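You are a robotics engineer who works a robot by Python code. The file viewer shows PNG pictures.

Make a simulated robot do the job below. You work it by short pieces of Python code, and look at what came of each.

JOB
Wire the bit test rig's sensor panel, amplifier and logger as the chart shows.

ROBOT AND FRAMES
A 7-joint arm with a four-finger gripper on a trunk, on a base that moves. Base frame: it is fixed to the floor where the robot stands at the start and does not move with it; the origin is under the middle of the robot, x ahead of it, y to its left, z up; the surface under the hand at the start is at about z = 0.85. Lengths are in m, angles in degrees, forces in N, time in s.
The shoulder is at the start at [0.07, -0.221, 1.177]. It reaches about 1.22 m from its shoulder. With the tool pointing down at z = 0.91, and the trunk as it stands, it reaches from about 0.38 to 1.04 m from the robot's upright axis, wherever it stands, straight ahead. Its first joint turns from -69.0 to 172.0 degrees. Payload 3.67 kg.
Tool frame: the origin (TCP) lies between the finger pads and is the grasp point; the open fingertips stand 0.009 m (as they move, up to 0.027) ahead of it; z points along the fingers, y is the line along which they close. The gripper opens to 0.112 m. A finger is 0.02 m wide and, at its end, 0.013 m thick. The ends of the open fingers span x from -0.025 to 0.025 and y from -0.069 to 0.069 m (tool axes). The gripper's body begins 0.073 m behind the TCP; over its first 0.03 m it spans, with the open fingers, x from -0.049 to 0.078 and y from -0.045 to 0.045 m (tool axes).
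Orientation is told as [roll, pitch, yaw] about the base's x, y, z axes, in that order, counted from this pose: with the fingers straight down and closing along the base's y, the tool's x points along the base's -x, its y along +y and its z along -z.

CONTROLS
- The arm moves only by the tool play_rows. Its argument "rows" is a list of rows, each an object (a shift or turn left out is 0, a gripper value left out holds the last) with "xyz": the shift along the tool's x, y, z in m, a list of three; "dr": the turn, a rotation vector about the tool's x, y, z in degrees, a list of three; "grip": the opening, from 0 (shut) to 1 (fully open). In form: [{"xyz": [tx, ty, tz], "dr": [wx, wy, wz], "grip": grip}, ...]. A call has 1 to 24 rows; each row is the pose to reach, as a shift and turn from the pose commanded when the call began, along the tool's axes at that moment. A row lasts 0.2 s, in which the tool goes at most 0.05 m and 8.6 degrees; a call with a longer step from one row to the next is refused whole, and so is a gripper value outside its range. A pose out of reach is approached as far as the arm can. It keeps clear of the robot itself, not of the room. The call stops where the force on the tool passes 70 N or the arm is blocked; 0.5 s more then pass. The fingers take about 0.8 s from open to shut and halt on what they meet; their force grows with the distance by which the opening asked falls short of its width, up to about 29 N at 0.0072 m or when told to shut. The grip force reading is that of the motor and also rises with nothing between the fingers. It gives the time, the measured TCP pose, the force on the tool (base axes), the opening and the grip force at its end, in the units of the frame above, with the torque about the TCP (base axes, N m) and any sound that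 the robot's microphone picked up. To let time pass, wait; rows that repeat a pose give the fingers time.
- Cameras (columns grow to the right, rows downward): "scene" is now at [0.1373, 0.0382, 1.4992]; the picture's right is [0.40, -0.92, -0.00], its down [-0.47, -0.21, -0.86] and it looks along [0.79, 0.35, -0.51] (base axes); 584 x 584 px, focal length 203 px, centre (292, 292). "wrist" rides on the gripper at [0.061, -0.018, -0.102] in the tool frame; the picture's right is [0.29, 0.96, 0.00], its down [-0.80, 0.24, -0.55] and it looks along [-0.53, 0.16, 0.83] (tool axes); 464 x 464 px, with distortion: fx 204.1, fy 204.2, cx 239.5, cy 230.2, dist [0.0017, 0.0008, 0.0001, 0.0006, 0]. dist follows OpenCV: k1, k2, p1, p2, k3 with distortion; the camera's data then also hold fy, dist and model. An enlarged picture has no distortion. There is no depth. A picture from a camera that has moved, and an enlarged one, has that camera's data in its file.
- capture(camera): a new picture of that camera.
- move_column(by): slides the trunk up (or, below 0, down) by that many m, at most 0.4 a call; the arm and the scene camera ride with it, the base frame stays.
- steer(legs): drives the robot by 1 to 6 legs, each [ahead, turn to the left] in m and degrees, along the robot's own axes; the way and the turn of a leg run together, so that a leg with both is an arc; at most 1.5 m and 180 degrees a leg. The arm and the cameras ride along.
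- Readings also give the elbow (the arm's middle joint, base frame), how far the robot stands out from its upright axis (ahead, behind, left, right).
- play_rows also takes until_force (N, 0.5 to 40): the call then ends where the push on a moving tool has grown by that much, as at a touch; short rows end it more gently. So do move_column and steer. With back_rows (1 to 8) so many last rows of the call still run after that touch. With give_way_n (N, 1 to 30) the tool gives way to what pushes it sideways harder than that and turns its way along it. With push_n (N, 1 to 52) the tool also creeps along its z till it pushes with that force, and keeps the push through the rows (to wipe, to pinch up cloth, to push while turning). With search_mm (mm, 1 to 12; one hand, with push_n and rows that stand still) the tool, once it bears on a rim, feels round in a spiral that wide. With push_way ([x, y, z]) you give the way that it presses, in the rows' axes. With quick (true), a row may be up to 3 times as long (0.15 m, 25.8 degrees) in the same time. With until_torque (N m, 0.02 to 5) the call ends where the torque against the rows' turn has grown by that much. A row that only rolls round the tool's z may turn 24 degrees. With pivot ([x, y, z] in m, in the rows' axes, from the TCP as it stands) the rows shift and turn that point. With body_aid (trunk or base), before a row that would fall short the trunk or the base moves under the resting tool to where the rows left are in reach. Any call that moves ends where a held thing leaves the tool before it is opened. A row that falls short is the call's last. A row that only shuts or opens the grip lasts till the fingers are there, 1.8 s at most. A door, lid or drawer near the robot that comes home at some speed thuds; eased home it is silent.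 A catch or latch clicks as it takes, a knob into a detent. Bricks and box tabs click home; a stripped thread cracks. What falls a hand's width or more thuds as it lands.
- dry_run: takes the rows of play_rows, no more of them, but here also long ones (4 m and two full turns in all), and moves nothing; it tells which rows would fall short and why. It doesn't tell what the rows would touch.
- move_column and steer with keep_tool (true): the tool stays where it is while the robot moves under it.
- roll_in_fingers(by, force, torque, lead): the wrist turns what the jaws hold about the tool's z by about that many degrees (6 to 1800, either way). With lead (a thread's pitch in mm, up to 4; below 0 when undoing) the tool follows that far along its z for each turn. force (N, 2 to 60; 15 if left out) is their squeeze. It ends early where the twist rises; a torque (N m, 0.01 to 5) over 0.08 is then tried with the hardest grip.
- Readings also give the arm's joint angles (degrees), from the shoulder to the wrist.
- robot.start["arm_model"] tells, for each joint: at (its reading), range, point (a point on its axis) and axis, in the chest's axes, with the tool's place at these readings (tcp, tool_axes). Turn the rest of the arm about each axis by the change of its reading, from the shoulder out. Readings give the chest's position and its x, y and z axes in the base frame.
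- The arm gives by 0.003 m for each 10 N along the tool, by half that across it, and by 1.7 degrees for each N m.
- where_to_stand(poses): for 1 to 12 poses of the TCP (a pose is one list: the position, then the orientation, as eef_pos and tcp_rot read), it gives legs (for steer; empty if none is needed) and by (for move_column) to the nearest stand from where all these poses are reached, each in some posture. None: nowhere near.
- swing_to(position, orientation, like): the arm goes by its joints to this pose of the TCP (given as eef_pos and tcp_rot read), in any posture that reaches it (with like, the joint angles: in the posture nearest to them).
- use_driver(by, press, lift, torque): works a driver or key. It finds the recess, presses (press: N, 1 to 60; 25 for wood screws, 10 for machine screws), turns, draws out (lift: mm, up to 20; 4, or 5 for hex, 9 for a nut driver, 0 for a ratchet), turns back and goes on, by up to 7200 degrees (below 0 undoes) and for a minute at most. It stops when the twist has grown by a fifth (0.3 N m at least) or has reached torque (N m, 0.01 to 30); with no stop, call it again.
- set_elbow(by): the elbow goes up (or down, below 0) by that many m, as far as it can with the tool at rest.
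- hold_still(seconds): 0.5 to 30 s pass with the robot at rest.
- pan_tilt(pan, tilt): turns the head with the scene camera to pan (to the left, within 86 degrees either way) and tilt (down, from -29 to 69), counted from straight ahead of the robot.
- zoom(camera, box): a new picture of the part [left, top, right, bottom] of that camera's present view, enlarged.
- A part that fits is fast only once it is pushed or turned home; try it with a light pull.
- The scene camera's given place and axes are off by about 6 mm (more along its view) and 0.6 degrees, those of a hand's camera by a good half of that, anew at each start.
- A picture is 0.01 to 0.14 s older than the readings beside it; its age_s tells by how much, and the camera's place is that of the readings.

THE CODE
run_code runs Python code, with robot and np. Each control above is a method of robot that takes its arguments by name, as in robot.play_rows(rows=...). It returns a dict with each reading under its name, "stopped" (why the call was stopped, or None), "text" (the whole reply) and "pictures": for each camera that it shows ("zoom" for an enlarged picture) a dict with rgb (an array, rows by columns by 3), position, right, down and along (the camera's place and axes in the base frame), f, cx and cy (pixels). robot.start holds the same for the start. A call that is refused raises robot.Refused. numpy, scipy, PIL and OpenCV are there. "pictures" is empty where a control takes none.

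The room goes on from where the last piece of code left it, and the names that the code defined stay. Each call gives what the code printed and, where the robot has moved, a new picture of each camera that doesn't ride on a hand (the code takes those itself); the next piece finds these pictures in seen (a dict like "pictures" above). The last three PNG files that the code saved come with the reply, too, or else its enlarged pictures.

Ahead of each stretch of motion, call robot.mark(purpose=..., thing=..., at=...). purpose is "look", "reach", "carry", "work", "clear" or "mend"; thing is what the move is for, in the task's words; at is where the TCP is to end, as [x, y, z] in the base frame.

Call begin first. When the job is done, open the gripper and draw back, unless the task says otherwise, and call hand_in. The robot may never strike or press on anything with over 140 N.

Request:
begin()

```text
The code runs in /workdir/runs/start0.
clock: 0.0
eef_pos: [0.596, 0.1286, 1.1498]
tcp_rot: [0.1, 0.0, 0.1]
ft_force: [0.4, -0.4, -0.5]
ft_torque: [-0.02, -0.01, -0.02]
opening: 0.112
gripper_force: 0.1
joint angles: [159.0, -9.6, 34.0, 105.9, -5.2, -51.6, 38.2]
elbow: [0.2809, -0.1151, 1.643]
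trunk travel left (down, up): [-0.625, 0.215]
robot x, y, heading: [-0.0024, -0.0003, 0.1]
stands out: [0.666, 0.28, 0.3, 0.3]
chest position: [0.0003, 0.0008, 1.1765]
chest axes: [[1.0, 0.0, -0.0001], [0.0, 1.0, 0.0001], [0.0001, -0.0001, 1.0]]
head pan, tilt: [23.8, 30.8]
at 0 s; pictures: scene
```

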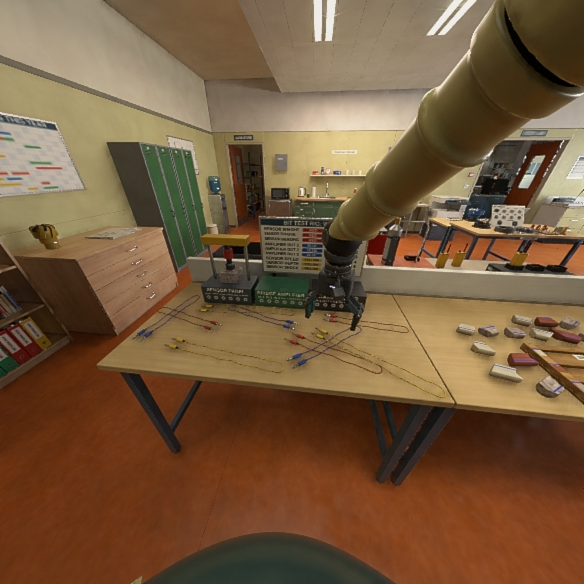

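```python
from PIL import Image
import json
print({k:v for k,v in robot.start.items() if k not in ('pictures','text')})
def save(p,name):
    Image.fromarray(np.asarray(p['rgb']).astype(np.uint8)).save(name)
z=robot.zoom(camera='scene',box=[250,205,350,305])
print(z['text']); 
p=z['pictures']['zoom']; print({k:v for k,v in p.items() if k!='rgb'}, p['rgb'].shape)
save(p,'a.png')
z=robot.zoom(camera='scene',box=[190,220,380,410]); save(z['pictures']['zoom'],'b.png')
c=robot.capture(camera='wrist'); p=c['pictures']['wrist']; save(p,'c.png');print({k:v for k,v in p.items() if k!='rgb'}, p['rgb'].shape)
```

```text
{'stopped': None, 'clock': 0.0, 'eef_pos': [0.596, 0.1286, 1.1498], 'tcp_rot': [0.1, 0.0, 0.1], 'ft_force': [0.4, -0.4, -0.5], 'ft_torque': [-0.02, -0.01, -0.02], 'opening': 0.112, 'gripper_force': 0.1, 'joint angles': [159.0, -9.6, 34.0, 105.9, -5.2, -51.6, 38.2], 'elbow': [0.2809, -0.1151, 1.643], 'trunk travel left (down, up)': [-0.625, 0.215], 'robot x, y, heading': [-0.0024, -0.0003, 0.1], 'stands out': [0.666, 0.28, 0.3, 0.3], 'chest position': [0.0003, 0.0008, 1.1765], 'chest axes': [[1.0, 0.0, -0.0001], [0.0, 1.0, 0.0001], [0.0001, -0.0001, 1.0]], 'head pan, tilt': [23.8, 30.8], 'arm_model': {'at': [158.99, -9.61, 34.01, 105.87, -5.21, -51.57, 38.19], 'range': [[-66.0, 170.0], [-23.0, 147.0], [-147.0, 147.0], [2.0, 144.0], [-164.0, 164.0], [-115.0, 115.0], [-172.0, 172.0]], 'point': [[0.0698, -0.1361, 0.0001], [0.0698, -0.2214, 0.0001], [0.125, -0.1953, 0.1437], [0.2806, -0.1143, 0.4647], [0.395, -0.0285, 0.3978], [0.5959, 0.1297, 0.195], [0.596, 0.1297, 0.14]], 'axis': [[0.0, -1.0, 0.0001], [0.9336, 0.0, -0.3583], [0.3533, 0.167, 0.9205], [-0.5717, 0.8173, 0.0711], [0.6156, 0.4847, -0.6214], [0.6187, -0.7857, 0.0001], [0.0002, 0.0001, -1.0]], 'slides': [False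, False, False, False, False, False, False], 'tcp': [0.596, 0.1297, -0.0265], 'tool_axes': [[-1.0, -0.0005, -0.0002], [-0.0005, 1.0, 0.0001], [0.0002, 0.0001, -1.0]]}}
5.84 times; it has an f, cx and cy of its own
{'position': array([0.1373, 0.0382, 1.4992]), 'right': array([ 4.032e-01, -9.151e-01, -1.000e-04]), 'down': array([-0.4693, -0.2066, -0.8585]), 'along': array([ 0.7856,  0.3462, -0.5128]), 'f': 1187.7, 'cx': 245.3, 'cy': 508.1, 'age_s': 0.023} (584, 584, 3)
{'position': array([0.5333, 0.1114, 1.2531]), 'right': array([-2.899e-01,  9.571e-01,  2.000e-04]), 'down': array([0.7971, 0.2414, 0.5534]), 'along': array([ 0.5296,  0.1606, -0.8329]), 'f': 204.1, 'cx': 239.5, 'cy': 230.2, 'fy': 204.2, 'dist': array([0.0017, 0.0008, 0.0001, 0.0006, 0.    ]), 'model': 'radial', 'age_s': 0.037} (464, 464, 3)
at 0 s; pictures: a.png, b.png, c.png
```

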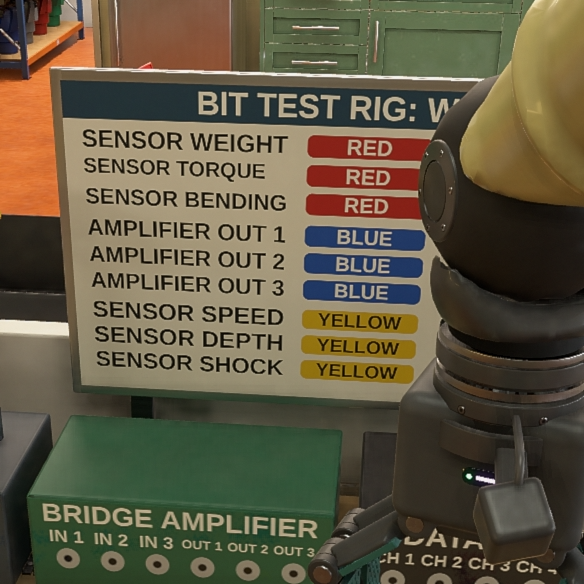

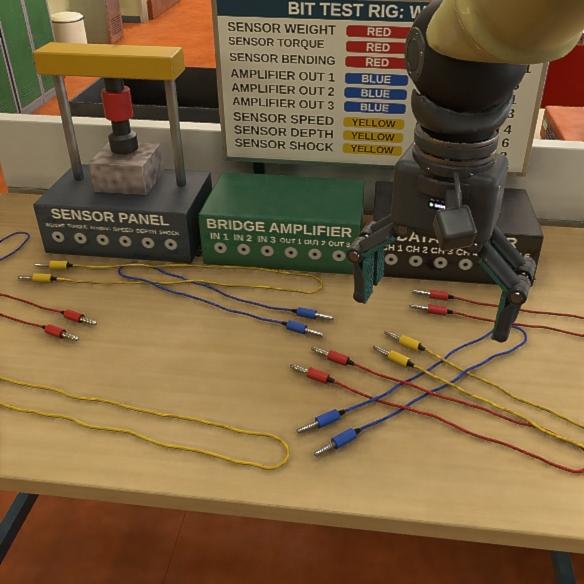

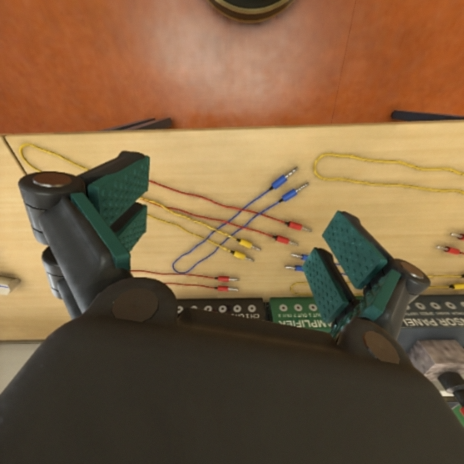

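```python
def Z(cam,box,name=None):
    z=robot.zoom(camera=cam,box=[float(b) for b in box]); p=z['pictures']['zoom']
    if name: save(p,name)
    return p
pa=Z('scene',[120,270,270,420],'a.png')
pb=Z('scene',[270,250,460,440],'b.png')
pc=Z('scene',[195,255,285,345],'c.png')
```

```text
at 0 s; pictures: a.png, b.png, c.png
```

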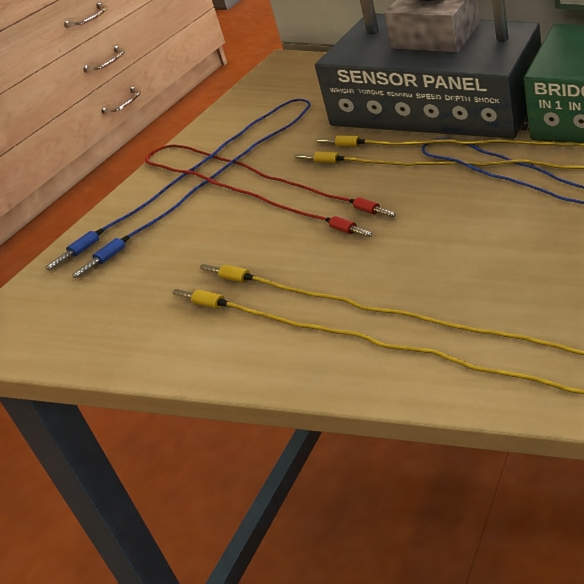

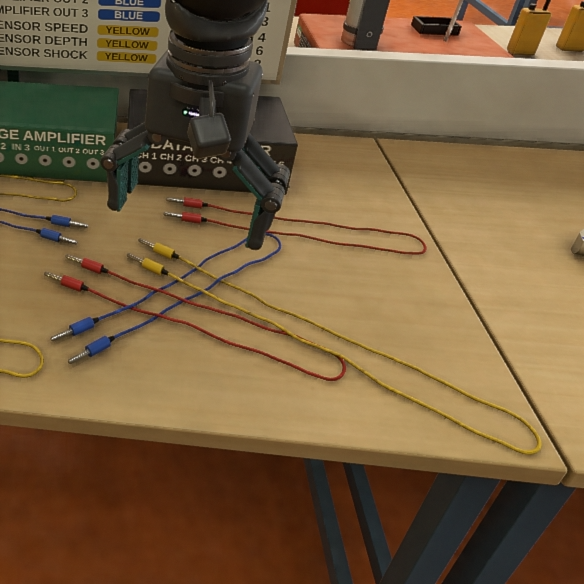

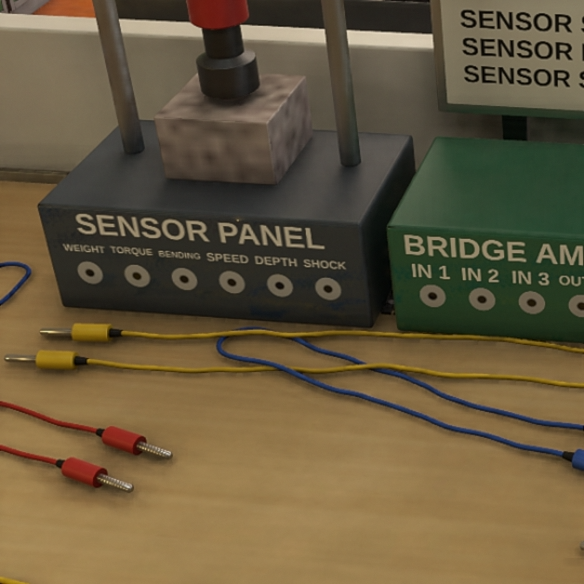

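```python
import cv2
from scipy.spatial.transform import Rotation as Rot
def ray(p,u,v):
    d=np.array(p['along'])+np.array(p['right'])*(u-p['cx'])/p['f']+np.array(p['down'])*(v-p['cy'])/p.get('fy',p['f'])
    return np.array(p['position']),d/np.linalg.norm(d)
def onz(p,u,v,z):
    o,d=ray(p,u,v); return o+d*(z-o[2])/d[2]
def onx(p,u,v,x):
    o,d=ray(p,u,v); return o+d*(x-o[0])/d[0]
def proj(p,X):
    X=np.asarray(X,float)-np.array(p['position'])
    z=X@np.array(p['along'])
    return np.stack([p['cx']+p['f']*(X@np.array(p['right']))/z, p['cy']+p.get('fy',p['f'])*(X@np.array(p['down']))/z],-1)
def tri(rays):
    A=np.zeros((3,3));b=np.zeros(3)
    for o,d in rays:
        M=np.eye(3)-np.outer(d,d);A+=M;b+=M@o
    X=np.linalg.solve(A,b)
    return X,[float(np.linalg.norm(np.cross(X-o,d))) for o,d in rays]
def topdown(ps,x0,x1,y0,y1,z,res=0.001,grid=0.05):
    xs=np.arange(x1,x0,-res); ys=np.arange(y1,y0,-res)
    G=np.stack(list(np.meshgrid(xs,ys,indexing='ij'))+[np.full((len(xs),len(ys)),z)],-1)
    out=np.zeros((len(xs),len(ys),3),np.uint8)
    for p in ps:
        uv=proj(p,G).astype(np.float32); im=np.asarray(p['rgb']).astype(np.uint8)
        ok=(uv[...,0]>0)&(uv[...,0]<im.shape[1]-1)&(uv[...,1]>0)&(uv[...,1]<im.shape[0]-1)
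        w=cv2.remap(im,uv[...,0],uv[...,1],cv2.INTER_CUBIC)
        out[ok]=w[ok]
    if grid:
        ov=out.copy()
        for x in np.arange(np.ceil(x0/grid)*grid,x1,grid):
            r=int(round((x1-x)/res)); cv2.line(ov,(0,r),(len(ys),r),(255,255,255),1); cv2.putText(out,'%.2f'%x,(2,r-2),0,0.4,(0,0,0),1);cv2.putText(ov,'%.2f'%x,(2,r-2),0,0.4,(0,0,0),1)
        for y in np.arange(np.ceil(y0/grid)*grid,y1,grid):
            c=int(round((y1-y)/res)); cv2.line(ov,(c,0),(c,len(xs)),(255,255,255),1); cv2.putText(out,'%.2f'%y,(c+2,len(xs)-4),0,0.4,(0,0,0),1);cv2.putText(ov,'%.2f'%y,(c+2,len(xs)-4),0,0.4,(0,0,0),1)
        out=cv2.addWeighted(out,0.75,ov,0.25,0)
    return out
tiles=[]
for u in range(95,460,90):
    for v in (255,340):
        tiles.append(Z('scene',[u,v,u+98,v+98]))
T0=tiles
im=topdown(tiles,0.4,1.05,-0.4,1.1,0.855,0.001)
Image.fromarray(im).save('a.png')
w0=robot.capture(camera='wrist')['pictures']['wrist']
wt=[Z('wrist',[u,v,u+120,v+120]) for u in range(0,345,86) for v in (110,220)]
im=topdown(wt,0.4,1.05,-0.4,1.1,0.855,0.001)
Image.fromarray(im).save('b.png')
```

```text
at 0 s; pictures: a.png, b.png
```

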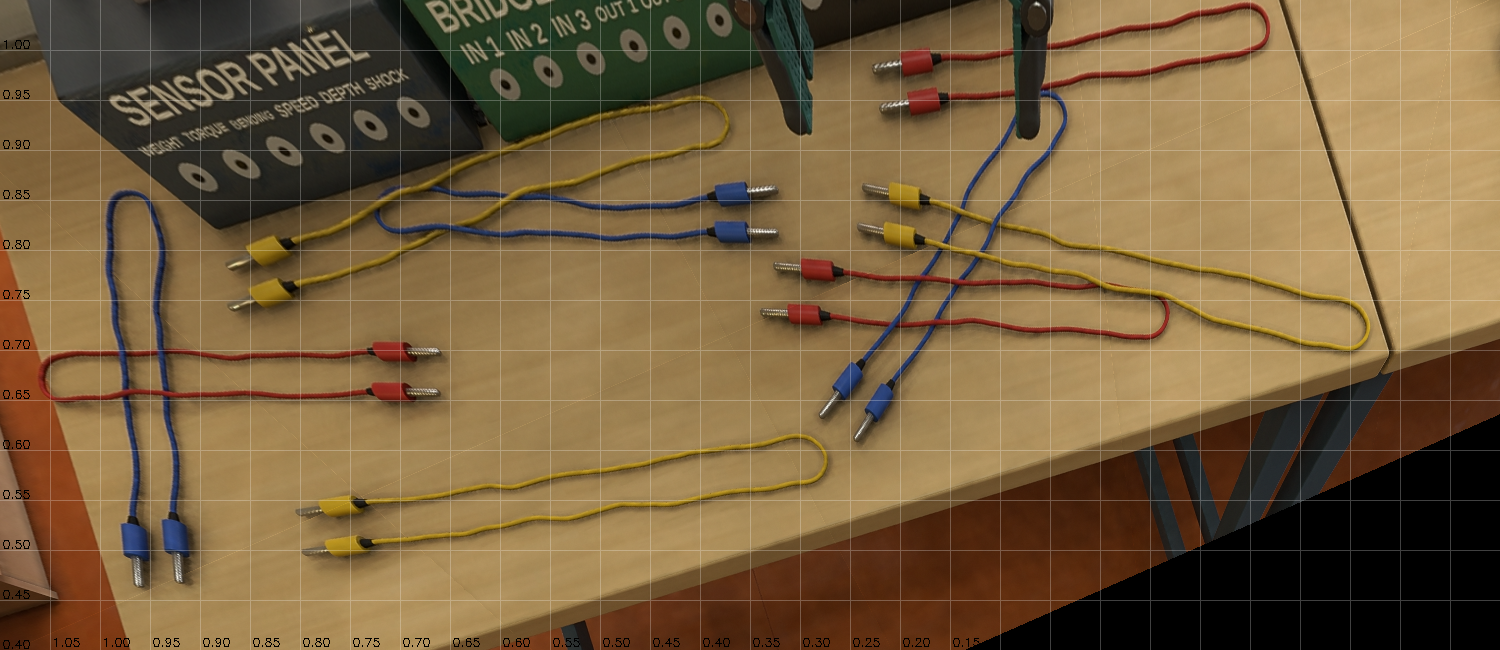

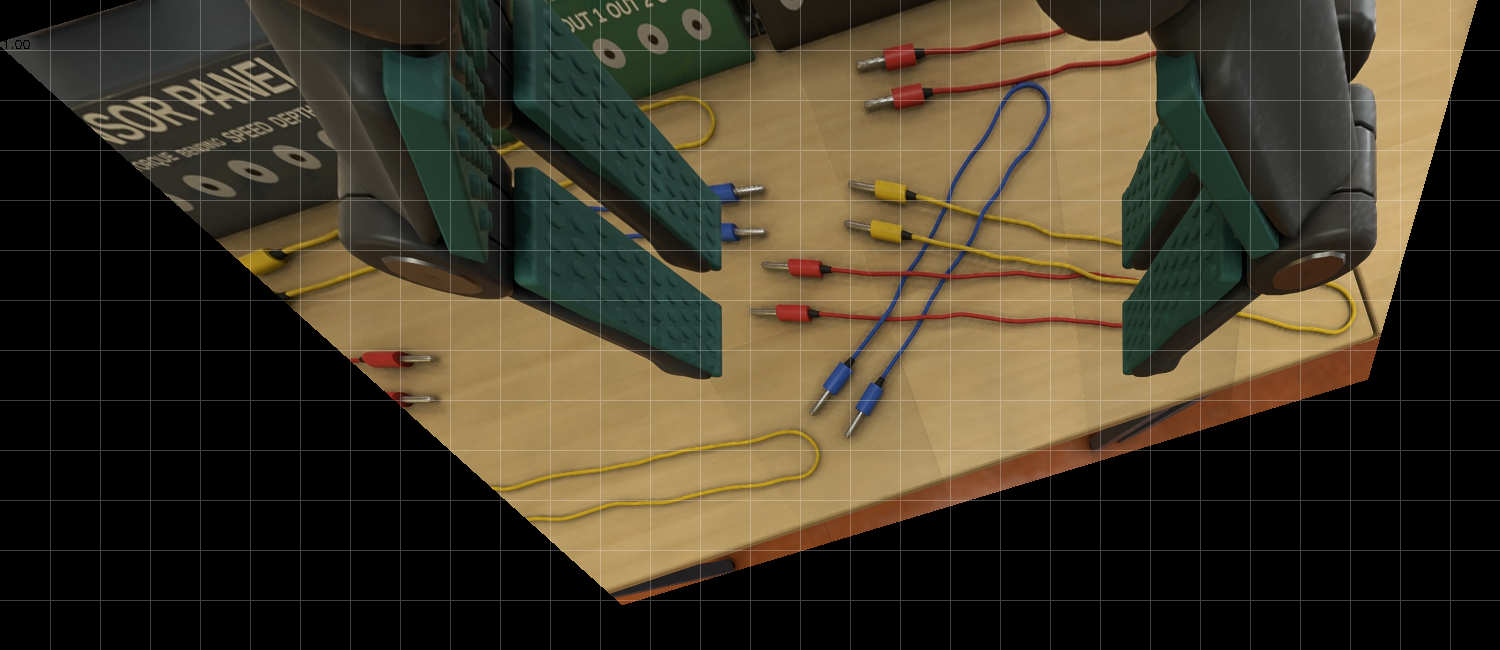

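```python
pa=Z('scene',[195,225,292,322]); 
def show(p,name,scale=2,pts=None,crop=None):
    im=np.asarray(p['rgb']).astype(np.uint8)
    im=cv2.resize(im,None,fx=scale,fy=scale,interpolation=cv2.INTER_CUBIC)
    if pts is not None:
        for X in pts:
            u,v=(proj(p,X)+0.5)*scale-0.5
            cv2.drawMarker(im,(int(round(u)),int(round(v))),(0,255,0),cv2.MARKER_CROSS,9,1)
    Image.fromarray(im).save(name)
show(pa,'a.png')
pb=Z('wrist',[170,200,330,360]); show(pb,'b.png')
pc=Z('scene',[285,260,382,357]); show(pc,'c.png')
```

```text
at 0 s; pictures: a.png, b.png, c.png
```

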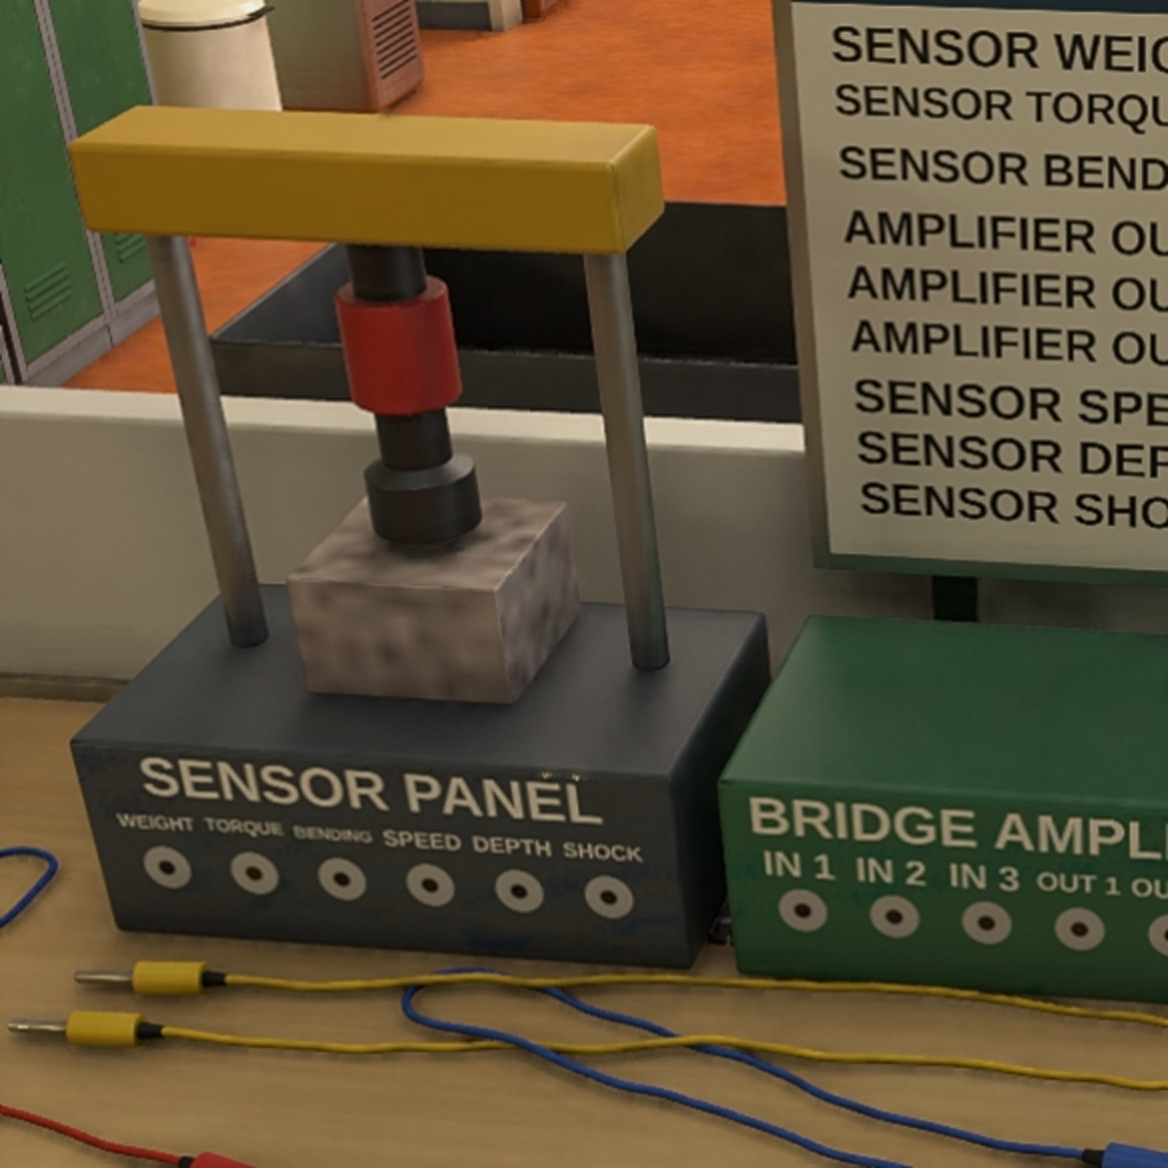

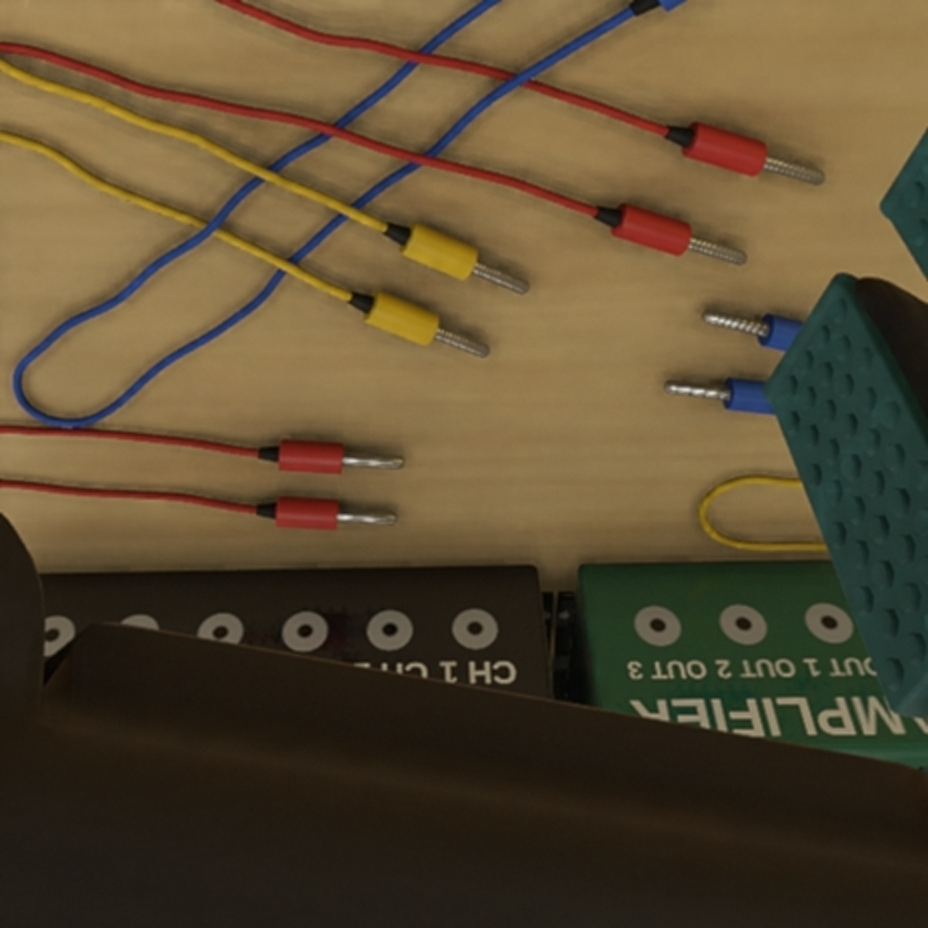

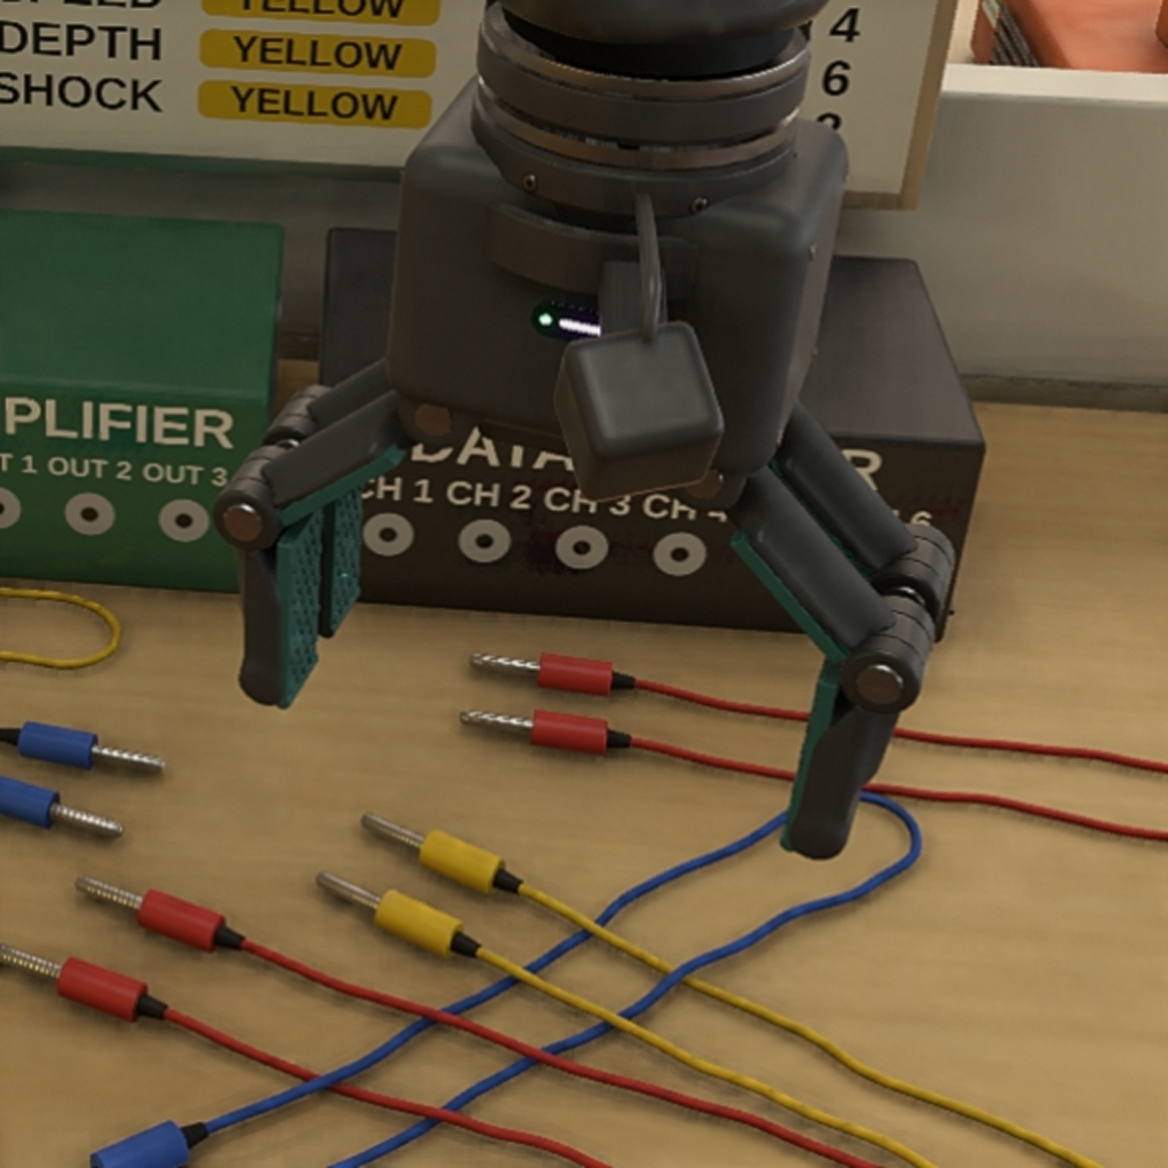

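```python
np.set_printoptions(precision=4,suppress=True,linewidth=160)
def r2(p,u,v,s=2): return ray(p,(u+.5)/s-.5,(v+.5)/s-.5)
pairs={'OUT2':((89,514),(743,623)),'OUT3':((183,520),(657,624)),'CH1':((388,535),(474,628)),'CH2':((484,541),(389,630)),'CH3':((581,547),(305,631)),'CH4':((679,554),(220,632)),
'R a':((575,674),(307,514)),'R b':((569,731),(311,456)),'Y a':((462,861),(402,318)),'Y b':((418,922),(441,251)),'R c':((181,918),(652,229)),'R d':((102,988),(726,149)),
'tipRa':((470,660),(397,518)),'tipYa':((362,819),(489,353))}
for k,(a,b) in pairs.items(): print(k,*tri([r2(pc,*a),r2(pb,*b)]))
def oz(p,u,v,z,s=2): return onz(p,(u+.5)/s-.5,(v+.5)/s-.5,z)
A=oz(pa,119,929,.85);B=oz(pa,692,967,.85);C=oz(pa,738,973,.85);D=oz(pc,943,637,.85)
print(A,B,C,D, np.degrees(np.arctan2(D[0]-A[0],A[1]-D[1])))
th=np.arctan2(D[0]-A[0],A[1]-D[1]); n=np.array([np.cos(th),np.sin(th),0]); t=np.array([-np.sin(th),np.cos(th),0])
def onplane(o,d,n,c): return o+d*(c-o@n)/(d@n)
print('u',A@n,B@n,C@n,D@n)
for uv in [(167,867),(254,873),(342,879),(430,885),(519,891),(609,897),(803,911),(894,917),(987,923),(1080,929),(72,742),(668,777)]:
    X=onplane(*r2(pa,*uv),n,A@n); print(uv,X,X@t)
top=X[2]
for uv in [(248,640),(651,663),(310,692),(511,701),(765,615)]:
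    X=oz(pa,*uv,top); print('top',uv,X,X@n-A@n,X@t)
# plug dims from wrist
for uv in [(259,454),(280,455),(342,459),(404,463),(311,441),(310,472),(370,456),(370,467)]: print(uv,oz(pb,*uv,0.857))
```

```text
OUT2 [0.9123 0.378  0.9343] [0.002102736301516263, 0.002102736301516771]
OUT3 [0.9132 0.3367 0.9423] [0.002441814442849457, 0.002441814442849426]
CH1 [0.8881 0.2446 0.9782] [0.004392106255302956, 0.004392106255303163]
CH2 [0.8577 0.2021 1.0074] [0.005591467677437897, 0.005591467677437863]
CH3 [0.8566 0.1707 1.0148] [0.007631171015295179, 0.007631171015295097]
CH4 [1.3958 0.2075 0.6504] [0.007169669239321399, 0.007169669239321438]
R a [1.0009 0.194  0.8473] [0.008277892832813194, 0.008277892832813095]
R b [0.9636 0.1866 0.8447] [0.007731091972218796, 0.0077310919722186995]
Y a [0.8572 0.2021 0.8546] [0.006993237895682239, 0.006993237895682205]
Y b [0.8158 0.2069 0.8566] [0.006714617147340978, 0.0067146171473409875]
R c [0.7699 0.2821 0.8703] [0.005156463482755197, 0.005156463482755194]
R d [0.7291 0.2961 0.8663] [0.005028121008752525, 0.005028121008752415]
tipRa [0.926  0.2215 0.9011] [0.0074585408829596885, 0.0074585408829595705]
tipYa [0.8533 0.2411 0.867 ] [0.006747928829367377, 0.006747928829367428]
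[0.8263 0.8893 0.85  ] [0.9095 0.6212 0.85  ] [0.914 0.599 0.85 ] [1.0868 0.0428 0.85  ] 17.10556998910799
u 1.051309904580649 1.0519996365248359 1.0497085202230205 1.051309904580649
(167, 867) [0.8358 0.8584 0.8873] 0.5745953335447698
(254, 873) [0.8483 0.8177 0.8872] 0.5320262471662921
(342, 879) [0.8609 0.7769 0.887 ] 0.4892733390193992
(430, 885) [0.8734 0.7363 0.8868] 0.4468328033895933
(519, 891) [0.8859 0.6956 0.8867] 0.4042188991529938
(609, 897) [0.8985 0.6547 0.8866] 0.36144105575119273
(803, 911) [0.9253 0.5676 0.8859] 0.2703574552863024
(894, 917) [0.9377 0.5272 0.8859] 0.22809820105556677
(987, 923) [0.9503 0.4863 0.8859] 0.1852343759517029
(1080, 929) [0.9628 0.4456 0.8859] 0.142700190019429
(72, 742) [0.8266 0.8882 0.9524] 0.6057226517132359
(668, 777) [0.9088 0.6212 0.9528] 0.32642981196092746
top (248, 640) [0.9388 0.8857 0.9528] 0.10646357131065276 0.5703533209335108
top (651, 663) [0.998  0.6905 0.9528] 0.10566758308503754 0.3664142133242789
top (310, 692) [0.9081 0.8211 0.9528] 0.05816434290350414 0.5176377412240734
top (511, 701) [0.9391 0.7287 0.9528] 0.06054050625889973 0.4202356854854068
top (765, 615) [1.0649 0.6679 0.9528] 0.16287496014294067 0.3251019558486025
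(259, 454) [0.9572 0.168  0.857 ]
(280, 455) [0.955  0.1777 0.857 ]
(342, 459) [0.9491 0.2067 0.857 ]
(404, 463) [0.9431 0.2358 0.857 ]
(311, 441) [0.9416 0.1895 0.857 ]
(310, 472) [0.9621 0.1943 0.857 ]
(370, 456) [0.9432 0.2189 0.857 ]
(370, 467) [0.9505 0.221  0.857 ]
at 0 s; pictures: none, as the robot has not moved
```

```python
AM=robot.start['arm_model']
q_at=np.radians(AM['at']); PT=np.array(AM['point']); AX=np.array(AM['axis']); AX/=np.linalg.norm(AX,axis=1)[:,None]
RNG=np.radians(AM['range']); TCP0=np.array(AM['tcp']); R0=np.array(AM['tool_axes']).T
def rodr(a,t):
    K=np.array([[0,-a[2],a[1]],[a[2],0,-a[0]],[-a[1],a[0],0]]); return np.eye(3)+np.sin(t)*K+(1-np.cos(t))*K@K
def fk(q):
    R=np.eye(3);p=np.zeros(3);pts=[];axs=[]
    for i in range(7):
        pts.append(R@PT[i]+p);axs.append(R@AX[i])
        Ri=rodr(AX[i],q[i]-q_at[i]); p=p+R@(PT[i]-Ri@PT[i]); R=R@Ri
    return R@TCP0+p,R@R0,np.array(pts),np.array(axs)
RD=np.diag([-1.,1,-1])
def Rrpy(rpy): return Rot.from_euler('xyz',rpy,degrees=True).as_matrix()@RD
def rpyR(R): return Rot.from_matrix(R@RD.T).as_euler('xyz',degrees=True)
def ik(p,R,q0,it=60,null=True):
    q=q0.copy(); mid=RNG.mean(1); half=(RNG[:,1]-RNG[:,0])/2
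    for k in range(it):
        P,Rr,pts,axs=fk(q)
        e=np.r_[p-P,0.3*Rot.from_matrix(R@Rr.T).as_rotvec()]
        J=np.vstack([np.cross(axs,P-pts).T,0.3*axs.T])
        Ji=J.T@np.linalg.inv(J@J.T+1e-4*np.eye(6))
        dq=Ji@e
        if null and k<it-8:
            s=(q-mid)/half; dq+=(np.eye(7)-Ji@J)@(-0.3*s**5/half)
        m=np.abs(dq).max()
        if m>0.3: dq*=0.3/m
        q=np.clip(q+dq,RNG[:,0],RNG[:,1])
    P,Rr,pts,axs=fk(q)
    return q,np.linalg.norm(p-P)+0.3*np.linalg.norm(Rot.from_matrix(R@Rr.T).as_rotvec()),pts
plugs0=[(0.509,0.965,186),(0.699,0.708,-91),(0.504,0.753,99),(0.80,0.832,111),(0.857,0.369,-88),(0.736,0.294,86),(0.855,0.195,77),(0.648,0.221,147),(0.988,0.183,99)]
tg=[]
for x,y,a in plugs0:
    tg.append((np.array([x-0.016*np.cos(np.radians(a)),y-0.016*np.sin(np.radians(a)),0.879]),a))
for v in (0.575,0.2,-0.25):
    tg.append((n*(1.051-0.031)+t*v+[0,0,0.908],17.1))
def evalstand(bx,by,h,cz,verbose=False):
    Rb=rodr([0,0,1],np.radians(h)); worst=1e9
    for P,a in tg:
        p=Rb.T@(P-[bx,by,cz]); 
        q0=q_at.copy(); q0[6]=np.clip(np.radians(38-(a-h)),-3,3)
        q,e,pts=ik(p,Rb.T@Rrpy([0,0,a]),q0,30)
        m=np.degrees(np.minimum(q-RNG[:,0],RNG[:,1]-q)).min() if e<0.002 else -1000*e
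        worst=min(worst,m)
        if verbose: print(np.round(P,2),a,np.round(np.degrees(q)),round(e,4),round(m),'elbow',np.round(pts[3]+[0,0,cz],2),'r',round(np.hypot(*p[:2]),2))
    return worst
import time;t0=time.time()
res=[]
for h in (17,35,55):
  for u in (0.2,0.28):
    for v in (0.25,0.35,0.45,0.55):
        b=n*u+t*v
        res.append((round(evalstand(b[0],b[1],h,1.1765),1),h,u,v))
print(sorted(res,reverse=True),time.time()-t0)
print(robot.where_to_stand(poses=[list(map(float,P))+[0,0,float((a+180)%360-180)] for P,a in tg])['text'])
for uv in [(103,366),(456,404)]: print(onz(robot.start['pictures']['scene'],*uv,0.85)@n)
```

```text
[(np.float64(11.0), 17, 0.2, 0.55), (np.float64(8.1), 35, 0.2, 0.45), (np.float64(7.8), 17, 0.2, 0.45), (np.float64(5.6), 17, 0.28, 0.55), (np.float64(2.6), 17, 0.2, 0.35), (np.float64(2.2), 35, 0.2, 0.35), (np.float64(2.1), 17, 0.28, 0.45), (np.float64(1.5), 35, 0.2, 0.55), (np.float64(0.5), 35, 0.28, 0.45), (np.float64(-8.2), 55, 0.2, 0.35), (np.float64(-15.7), 17, 0.28, 0.35), (np.float64(-19.1), 35, 0.2, 0.25), (np.float64(-56.5), 35, 0.28, 0.55), (np.float64(-93.1), 55, 0.2, 0.45), (np.float64(-105.2), 17, 0.28, 0.25), (np.float64(-107.5), 55, 0.2, 0.25), (np.float64(-111.3), 17, 0.2, 0.25), (np.float64(-116.1), 35, 0.28, 0.35), (np.float64(-137.9), 55, 0.2, 0.55), (np.float64(-139.7), 55, 0.28, 0.35), (np.float64(-143.9), 55, 0.28, 0.45), (np.float64(-191.4), 35, 0.28, 0.25), (np.float64(-230.8), 55, 0.28, 0.55), (np.float64(-270.3), 55, 0.28, 0.25)] 7.143895387649536
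legs: [[0.0, 66.8], [0.5712, 0.0], [0.0, -66.8]]
by: 0.1
0.5826424242004622
0.581095947682796
at 0 s; pictures: scene
```

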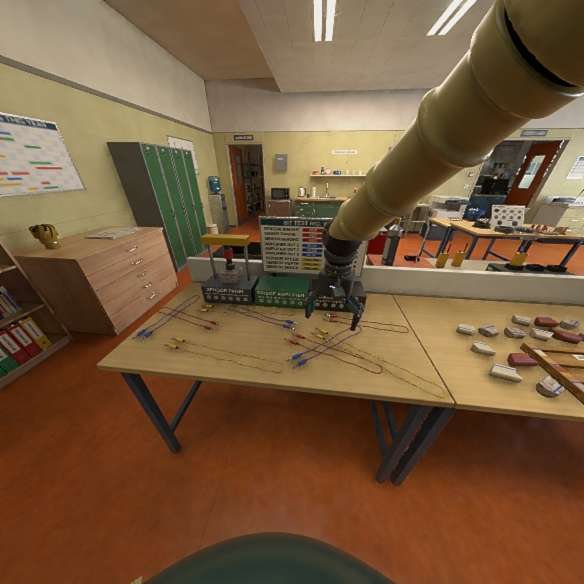

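```python
b=n*0.2+t*0.5
evalstand(b[0],b[1],22,1.1765,True)
res=[]
for cz in (1.1765,1.28,1.38):
 for h in (10,17,27):
  for u in (0.17,0.23):
    for v in (0.42,0.5,0.58):
        b=n*u+t*v
        res.append((float(round(evalstand(b[0],b[1],h,cz),1)),cz,h,u,v))
for r in sorted(res,reverse=True)[:20]: print(r)
```

```text
[0.52 0.97 0.88] 186 [125. -11.  44. 100. -48. -41. -88.] 0.0 12 elbow [ 0.5  -0.1   1.45] r 0.65
[0.7  0.72 0.88] -91 [135.  -6.  13. 111. -13. -25. 138.] 0.0 17 elbow [ 0.46 -0.16  1.52] r 0.68
[0.51 0.74 0.88] 99 [143. -12.  26. 129. -27. -14. -23.] 0.0 11 elbow [ 0.4  -0.1   1.56] r 0.5
[0.81 0.82 0.88] 111 [124.   1.  23.  88. -30. -42. -53.] 0.0 24 elbow [ 0.52 -0.21  1.44] r 0.81
[0.86 0.38 0.88] -88 [137.  24.  -6. 105. -25. -31. 111.] 0.0 33 elbow [ 0.42 -0.43  1.5 ] r 0.83
[0.73 0.28 0.88] 86 [147.  29. -19. 121. -36. -21. -62.] 0.0 23 elbow [ 0.34 -0.48  1.54] r 0.74
[0.85 0.18 0.88] 77 [145.  40. -18. 102. -35. -35. -65.] 0.0 25 elbow [ 0.32 -0.56  1.48] r 0.88
[0.66 0.21 0.88] 147 [ 155.   32.  -29.  129.  -46.  -17. -122.] 0.0 15 elbow [ 0.28 -0.52  1.55] r 0.7
[0.99 0.17 0.88] 99 [131.  44.  -3.  78. -34. -49. -91.] 0.0 39 elbow [ 0.37 -0.59  1.39] r 1.02
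[0.81 0.85 0.91] 17.1 [124.  -0.  26.  85. -31. -46.  42.] 0.0 23 elbow [ 0.52 -0.2   1.44] r 0.82
[0.92 0.49 0.91] 17.1 [132.  21.   5.  94. -28. -41.  14.] 0.0 38 elbow [ 0.46 -0.41  1.47] r 0.87
[1.05 0.06 0.91] 17.1 [125.  49.   1.  59. -31. -60. -21.] 0.0 45 elbow [ 0.37 -0.61  1.34] r 1.11
(13.5, 1.1765, 17, 0.17, 0.58)
(12.6, 1.1765, 27, 0.17, 0.5)
(12.1, 1.28, 27, 0.17, 0.58)
(11.6, 1.1765, 27, 0.17, 0.42)
(10.8, 1.1765, 17, 0.17, 0.5)
(9.4, 1.1765, 27, 0.23, 0.5)
(9.2, 1.1765, 17, 0.23, 0.58)
(8.6, 1.1765, 27, 0.17, 0.58)
(7.8, 1.1765, 10, 0.23, 0.58)
(7.5, 1.28, 27, 0.17, 0.5)
(7.2, 1.1765, 17, 0.17, 0.42)
(7.2, 1.1765, 10, 0.17, 0.5)
(7.1, 1.38, 27, 0.17, 0.58)
(7.0, 1.28, 27, 0.23, 0.58)
(7.0, 1.1765, 17, 0.23, 0.5)
(6.5, 1.28, 17, 0.17, 0.58)
(5.2, 1.1765, 17, 0.23, 0.42)
(4.9, 1.1765, 27, 0.23, 0.42)
(4.9, 1.1765, 10, 0.23, 0.5)
(4.2, 1.1765, 27, 0.23, 0.58)
at 0 s; pictures: none, as the robot has not moved
```

```python
b=n*0.2+t*0.47
a1=np.degrees(np.arctan2(b[1],b[0]+0.0024)); L=np.hypot(b[0],b[1])
Rb=rodr([0,0,1],np.radians(20))
robot.mark(purpose='reach',thing='the leads in front of the bit test rig',at=list(map(float,b+Rb@np.array([0.598,0.128,1.15]))))
r=robot.steer(legs=[[0,float(a1-0.1)],[float(L),0],[0,float(20-a1)]])
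print(r['text'])
r=robot.pan_tilt(pan=-14,tilt=40)
print(r['text'])
```

```text
clock: 9.4
eef_pos: [0.5832, 0.822, 1.1507]
tcp_rot: [-0.1, 0.0, 19.1]
ft_force: [-0.7, 0.4, 0.1]
ft_torque: [-0.01, -0.02, 0.0]
opening: 0.112
gripper_force: 0.0
joint angles: [159.0, -9.6, 34.0, 106.0, -5.1, -51.5, 38.2]
elbow: [0.3621, 0.4885, 1.6428]
trunk travel left (down, up): [-0.625, 0.215]
robot x, y, heading: [0.0601, 0.5028, 19.0]
stands out: [0.665, 0.28, 0.3, 0.3]
chest position: [0.0616, 0.505, 1.1765]
chest axes: [[0.9451, 0.3268, -0.0001], [-0.3268, 0.9451, 0.0], [0.0001, 0.0, 1.0]]
head pan, tilt: [23.8, 30.8]
clock: 10.8
eef_pos: [0.5831, 0.8225, 1.1508]
tcp_rot: [-0.1, 0.0, 19.2]
ft_force: [0.4, 0.0, -0.6]
ft_torque: [0.0, 0.0, 0.04]
opening: 0.112
gripper_force: 0.1
joint angles: [159.0, -9.6, 34.0, 106.0, -5.2, -51.5, 38.2]
elbow: [0.3649, 0.4916, 1.6455]
trunk travel left (down, up): [-0.625, 0.215]
robot x, y, heading: [0.0601, 0.5028, 19.0]
stands out: [0.665, 0.28, 0.3, 0.3]
chest position: [0.0617, 0.5049, 1.1765]
chest axes: [[0.9447, 0.3278, -0.0001], [-0.3278, 0.9447, 0.0001], [0.0002, 0.0, 1.0]]
head pan, tilt: [-14.0, 40.0]
at 11 s; pictures: scene
```

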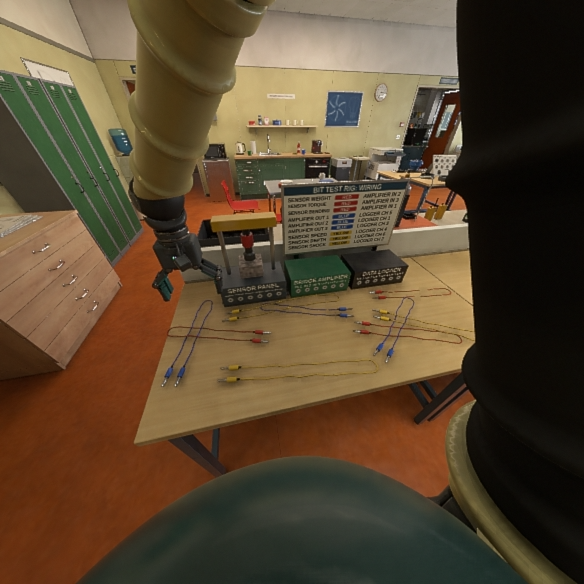

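```python
pch=Z('scene',[275,155,415,295]); show(pch,'a.png',1.6)
ps1=Z('scene',[205,240,302,337]); ps2=Z('scene',[270,235,367,332]); ps3=Z('scene',[335,225,432,322])
im=np.hstack([np.asarray(p['rgb'])[150:450] for p in (ps1,ps2,ps3)]); Image.fromarray(im.astype(np.uint8)).save('b.png')
w1=robot.capture(camera='wrist')['pictures']['wrist']; show(w1,'c.png',2)
print({k:v for k,v in ps1.items() if k!='rgb'})
```

```text
{'position': array([0.1987, 0.529 , 1.4845]), 'right': array([ 0.0894, -0.996 , -0.0001]), 'down': array([-0.6399, -0.0574, -0.7663]), 'along': array([ 0.7632,  0.0685, -0.6425]), 'f': 1224.4, 'cx': 523.8, 'cy': 313.1, 'age_s': 0.037}
at 11 s; pictures: a.png, b.png, c.png
```

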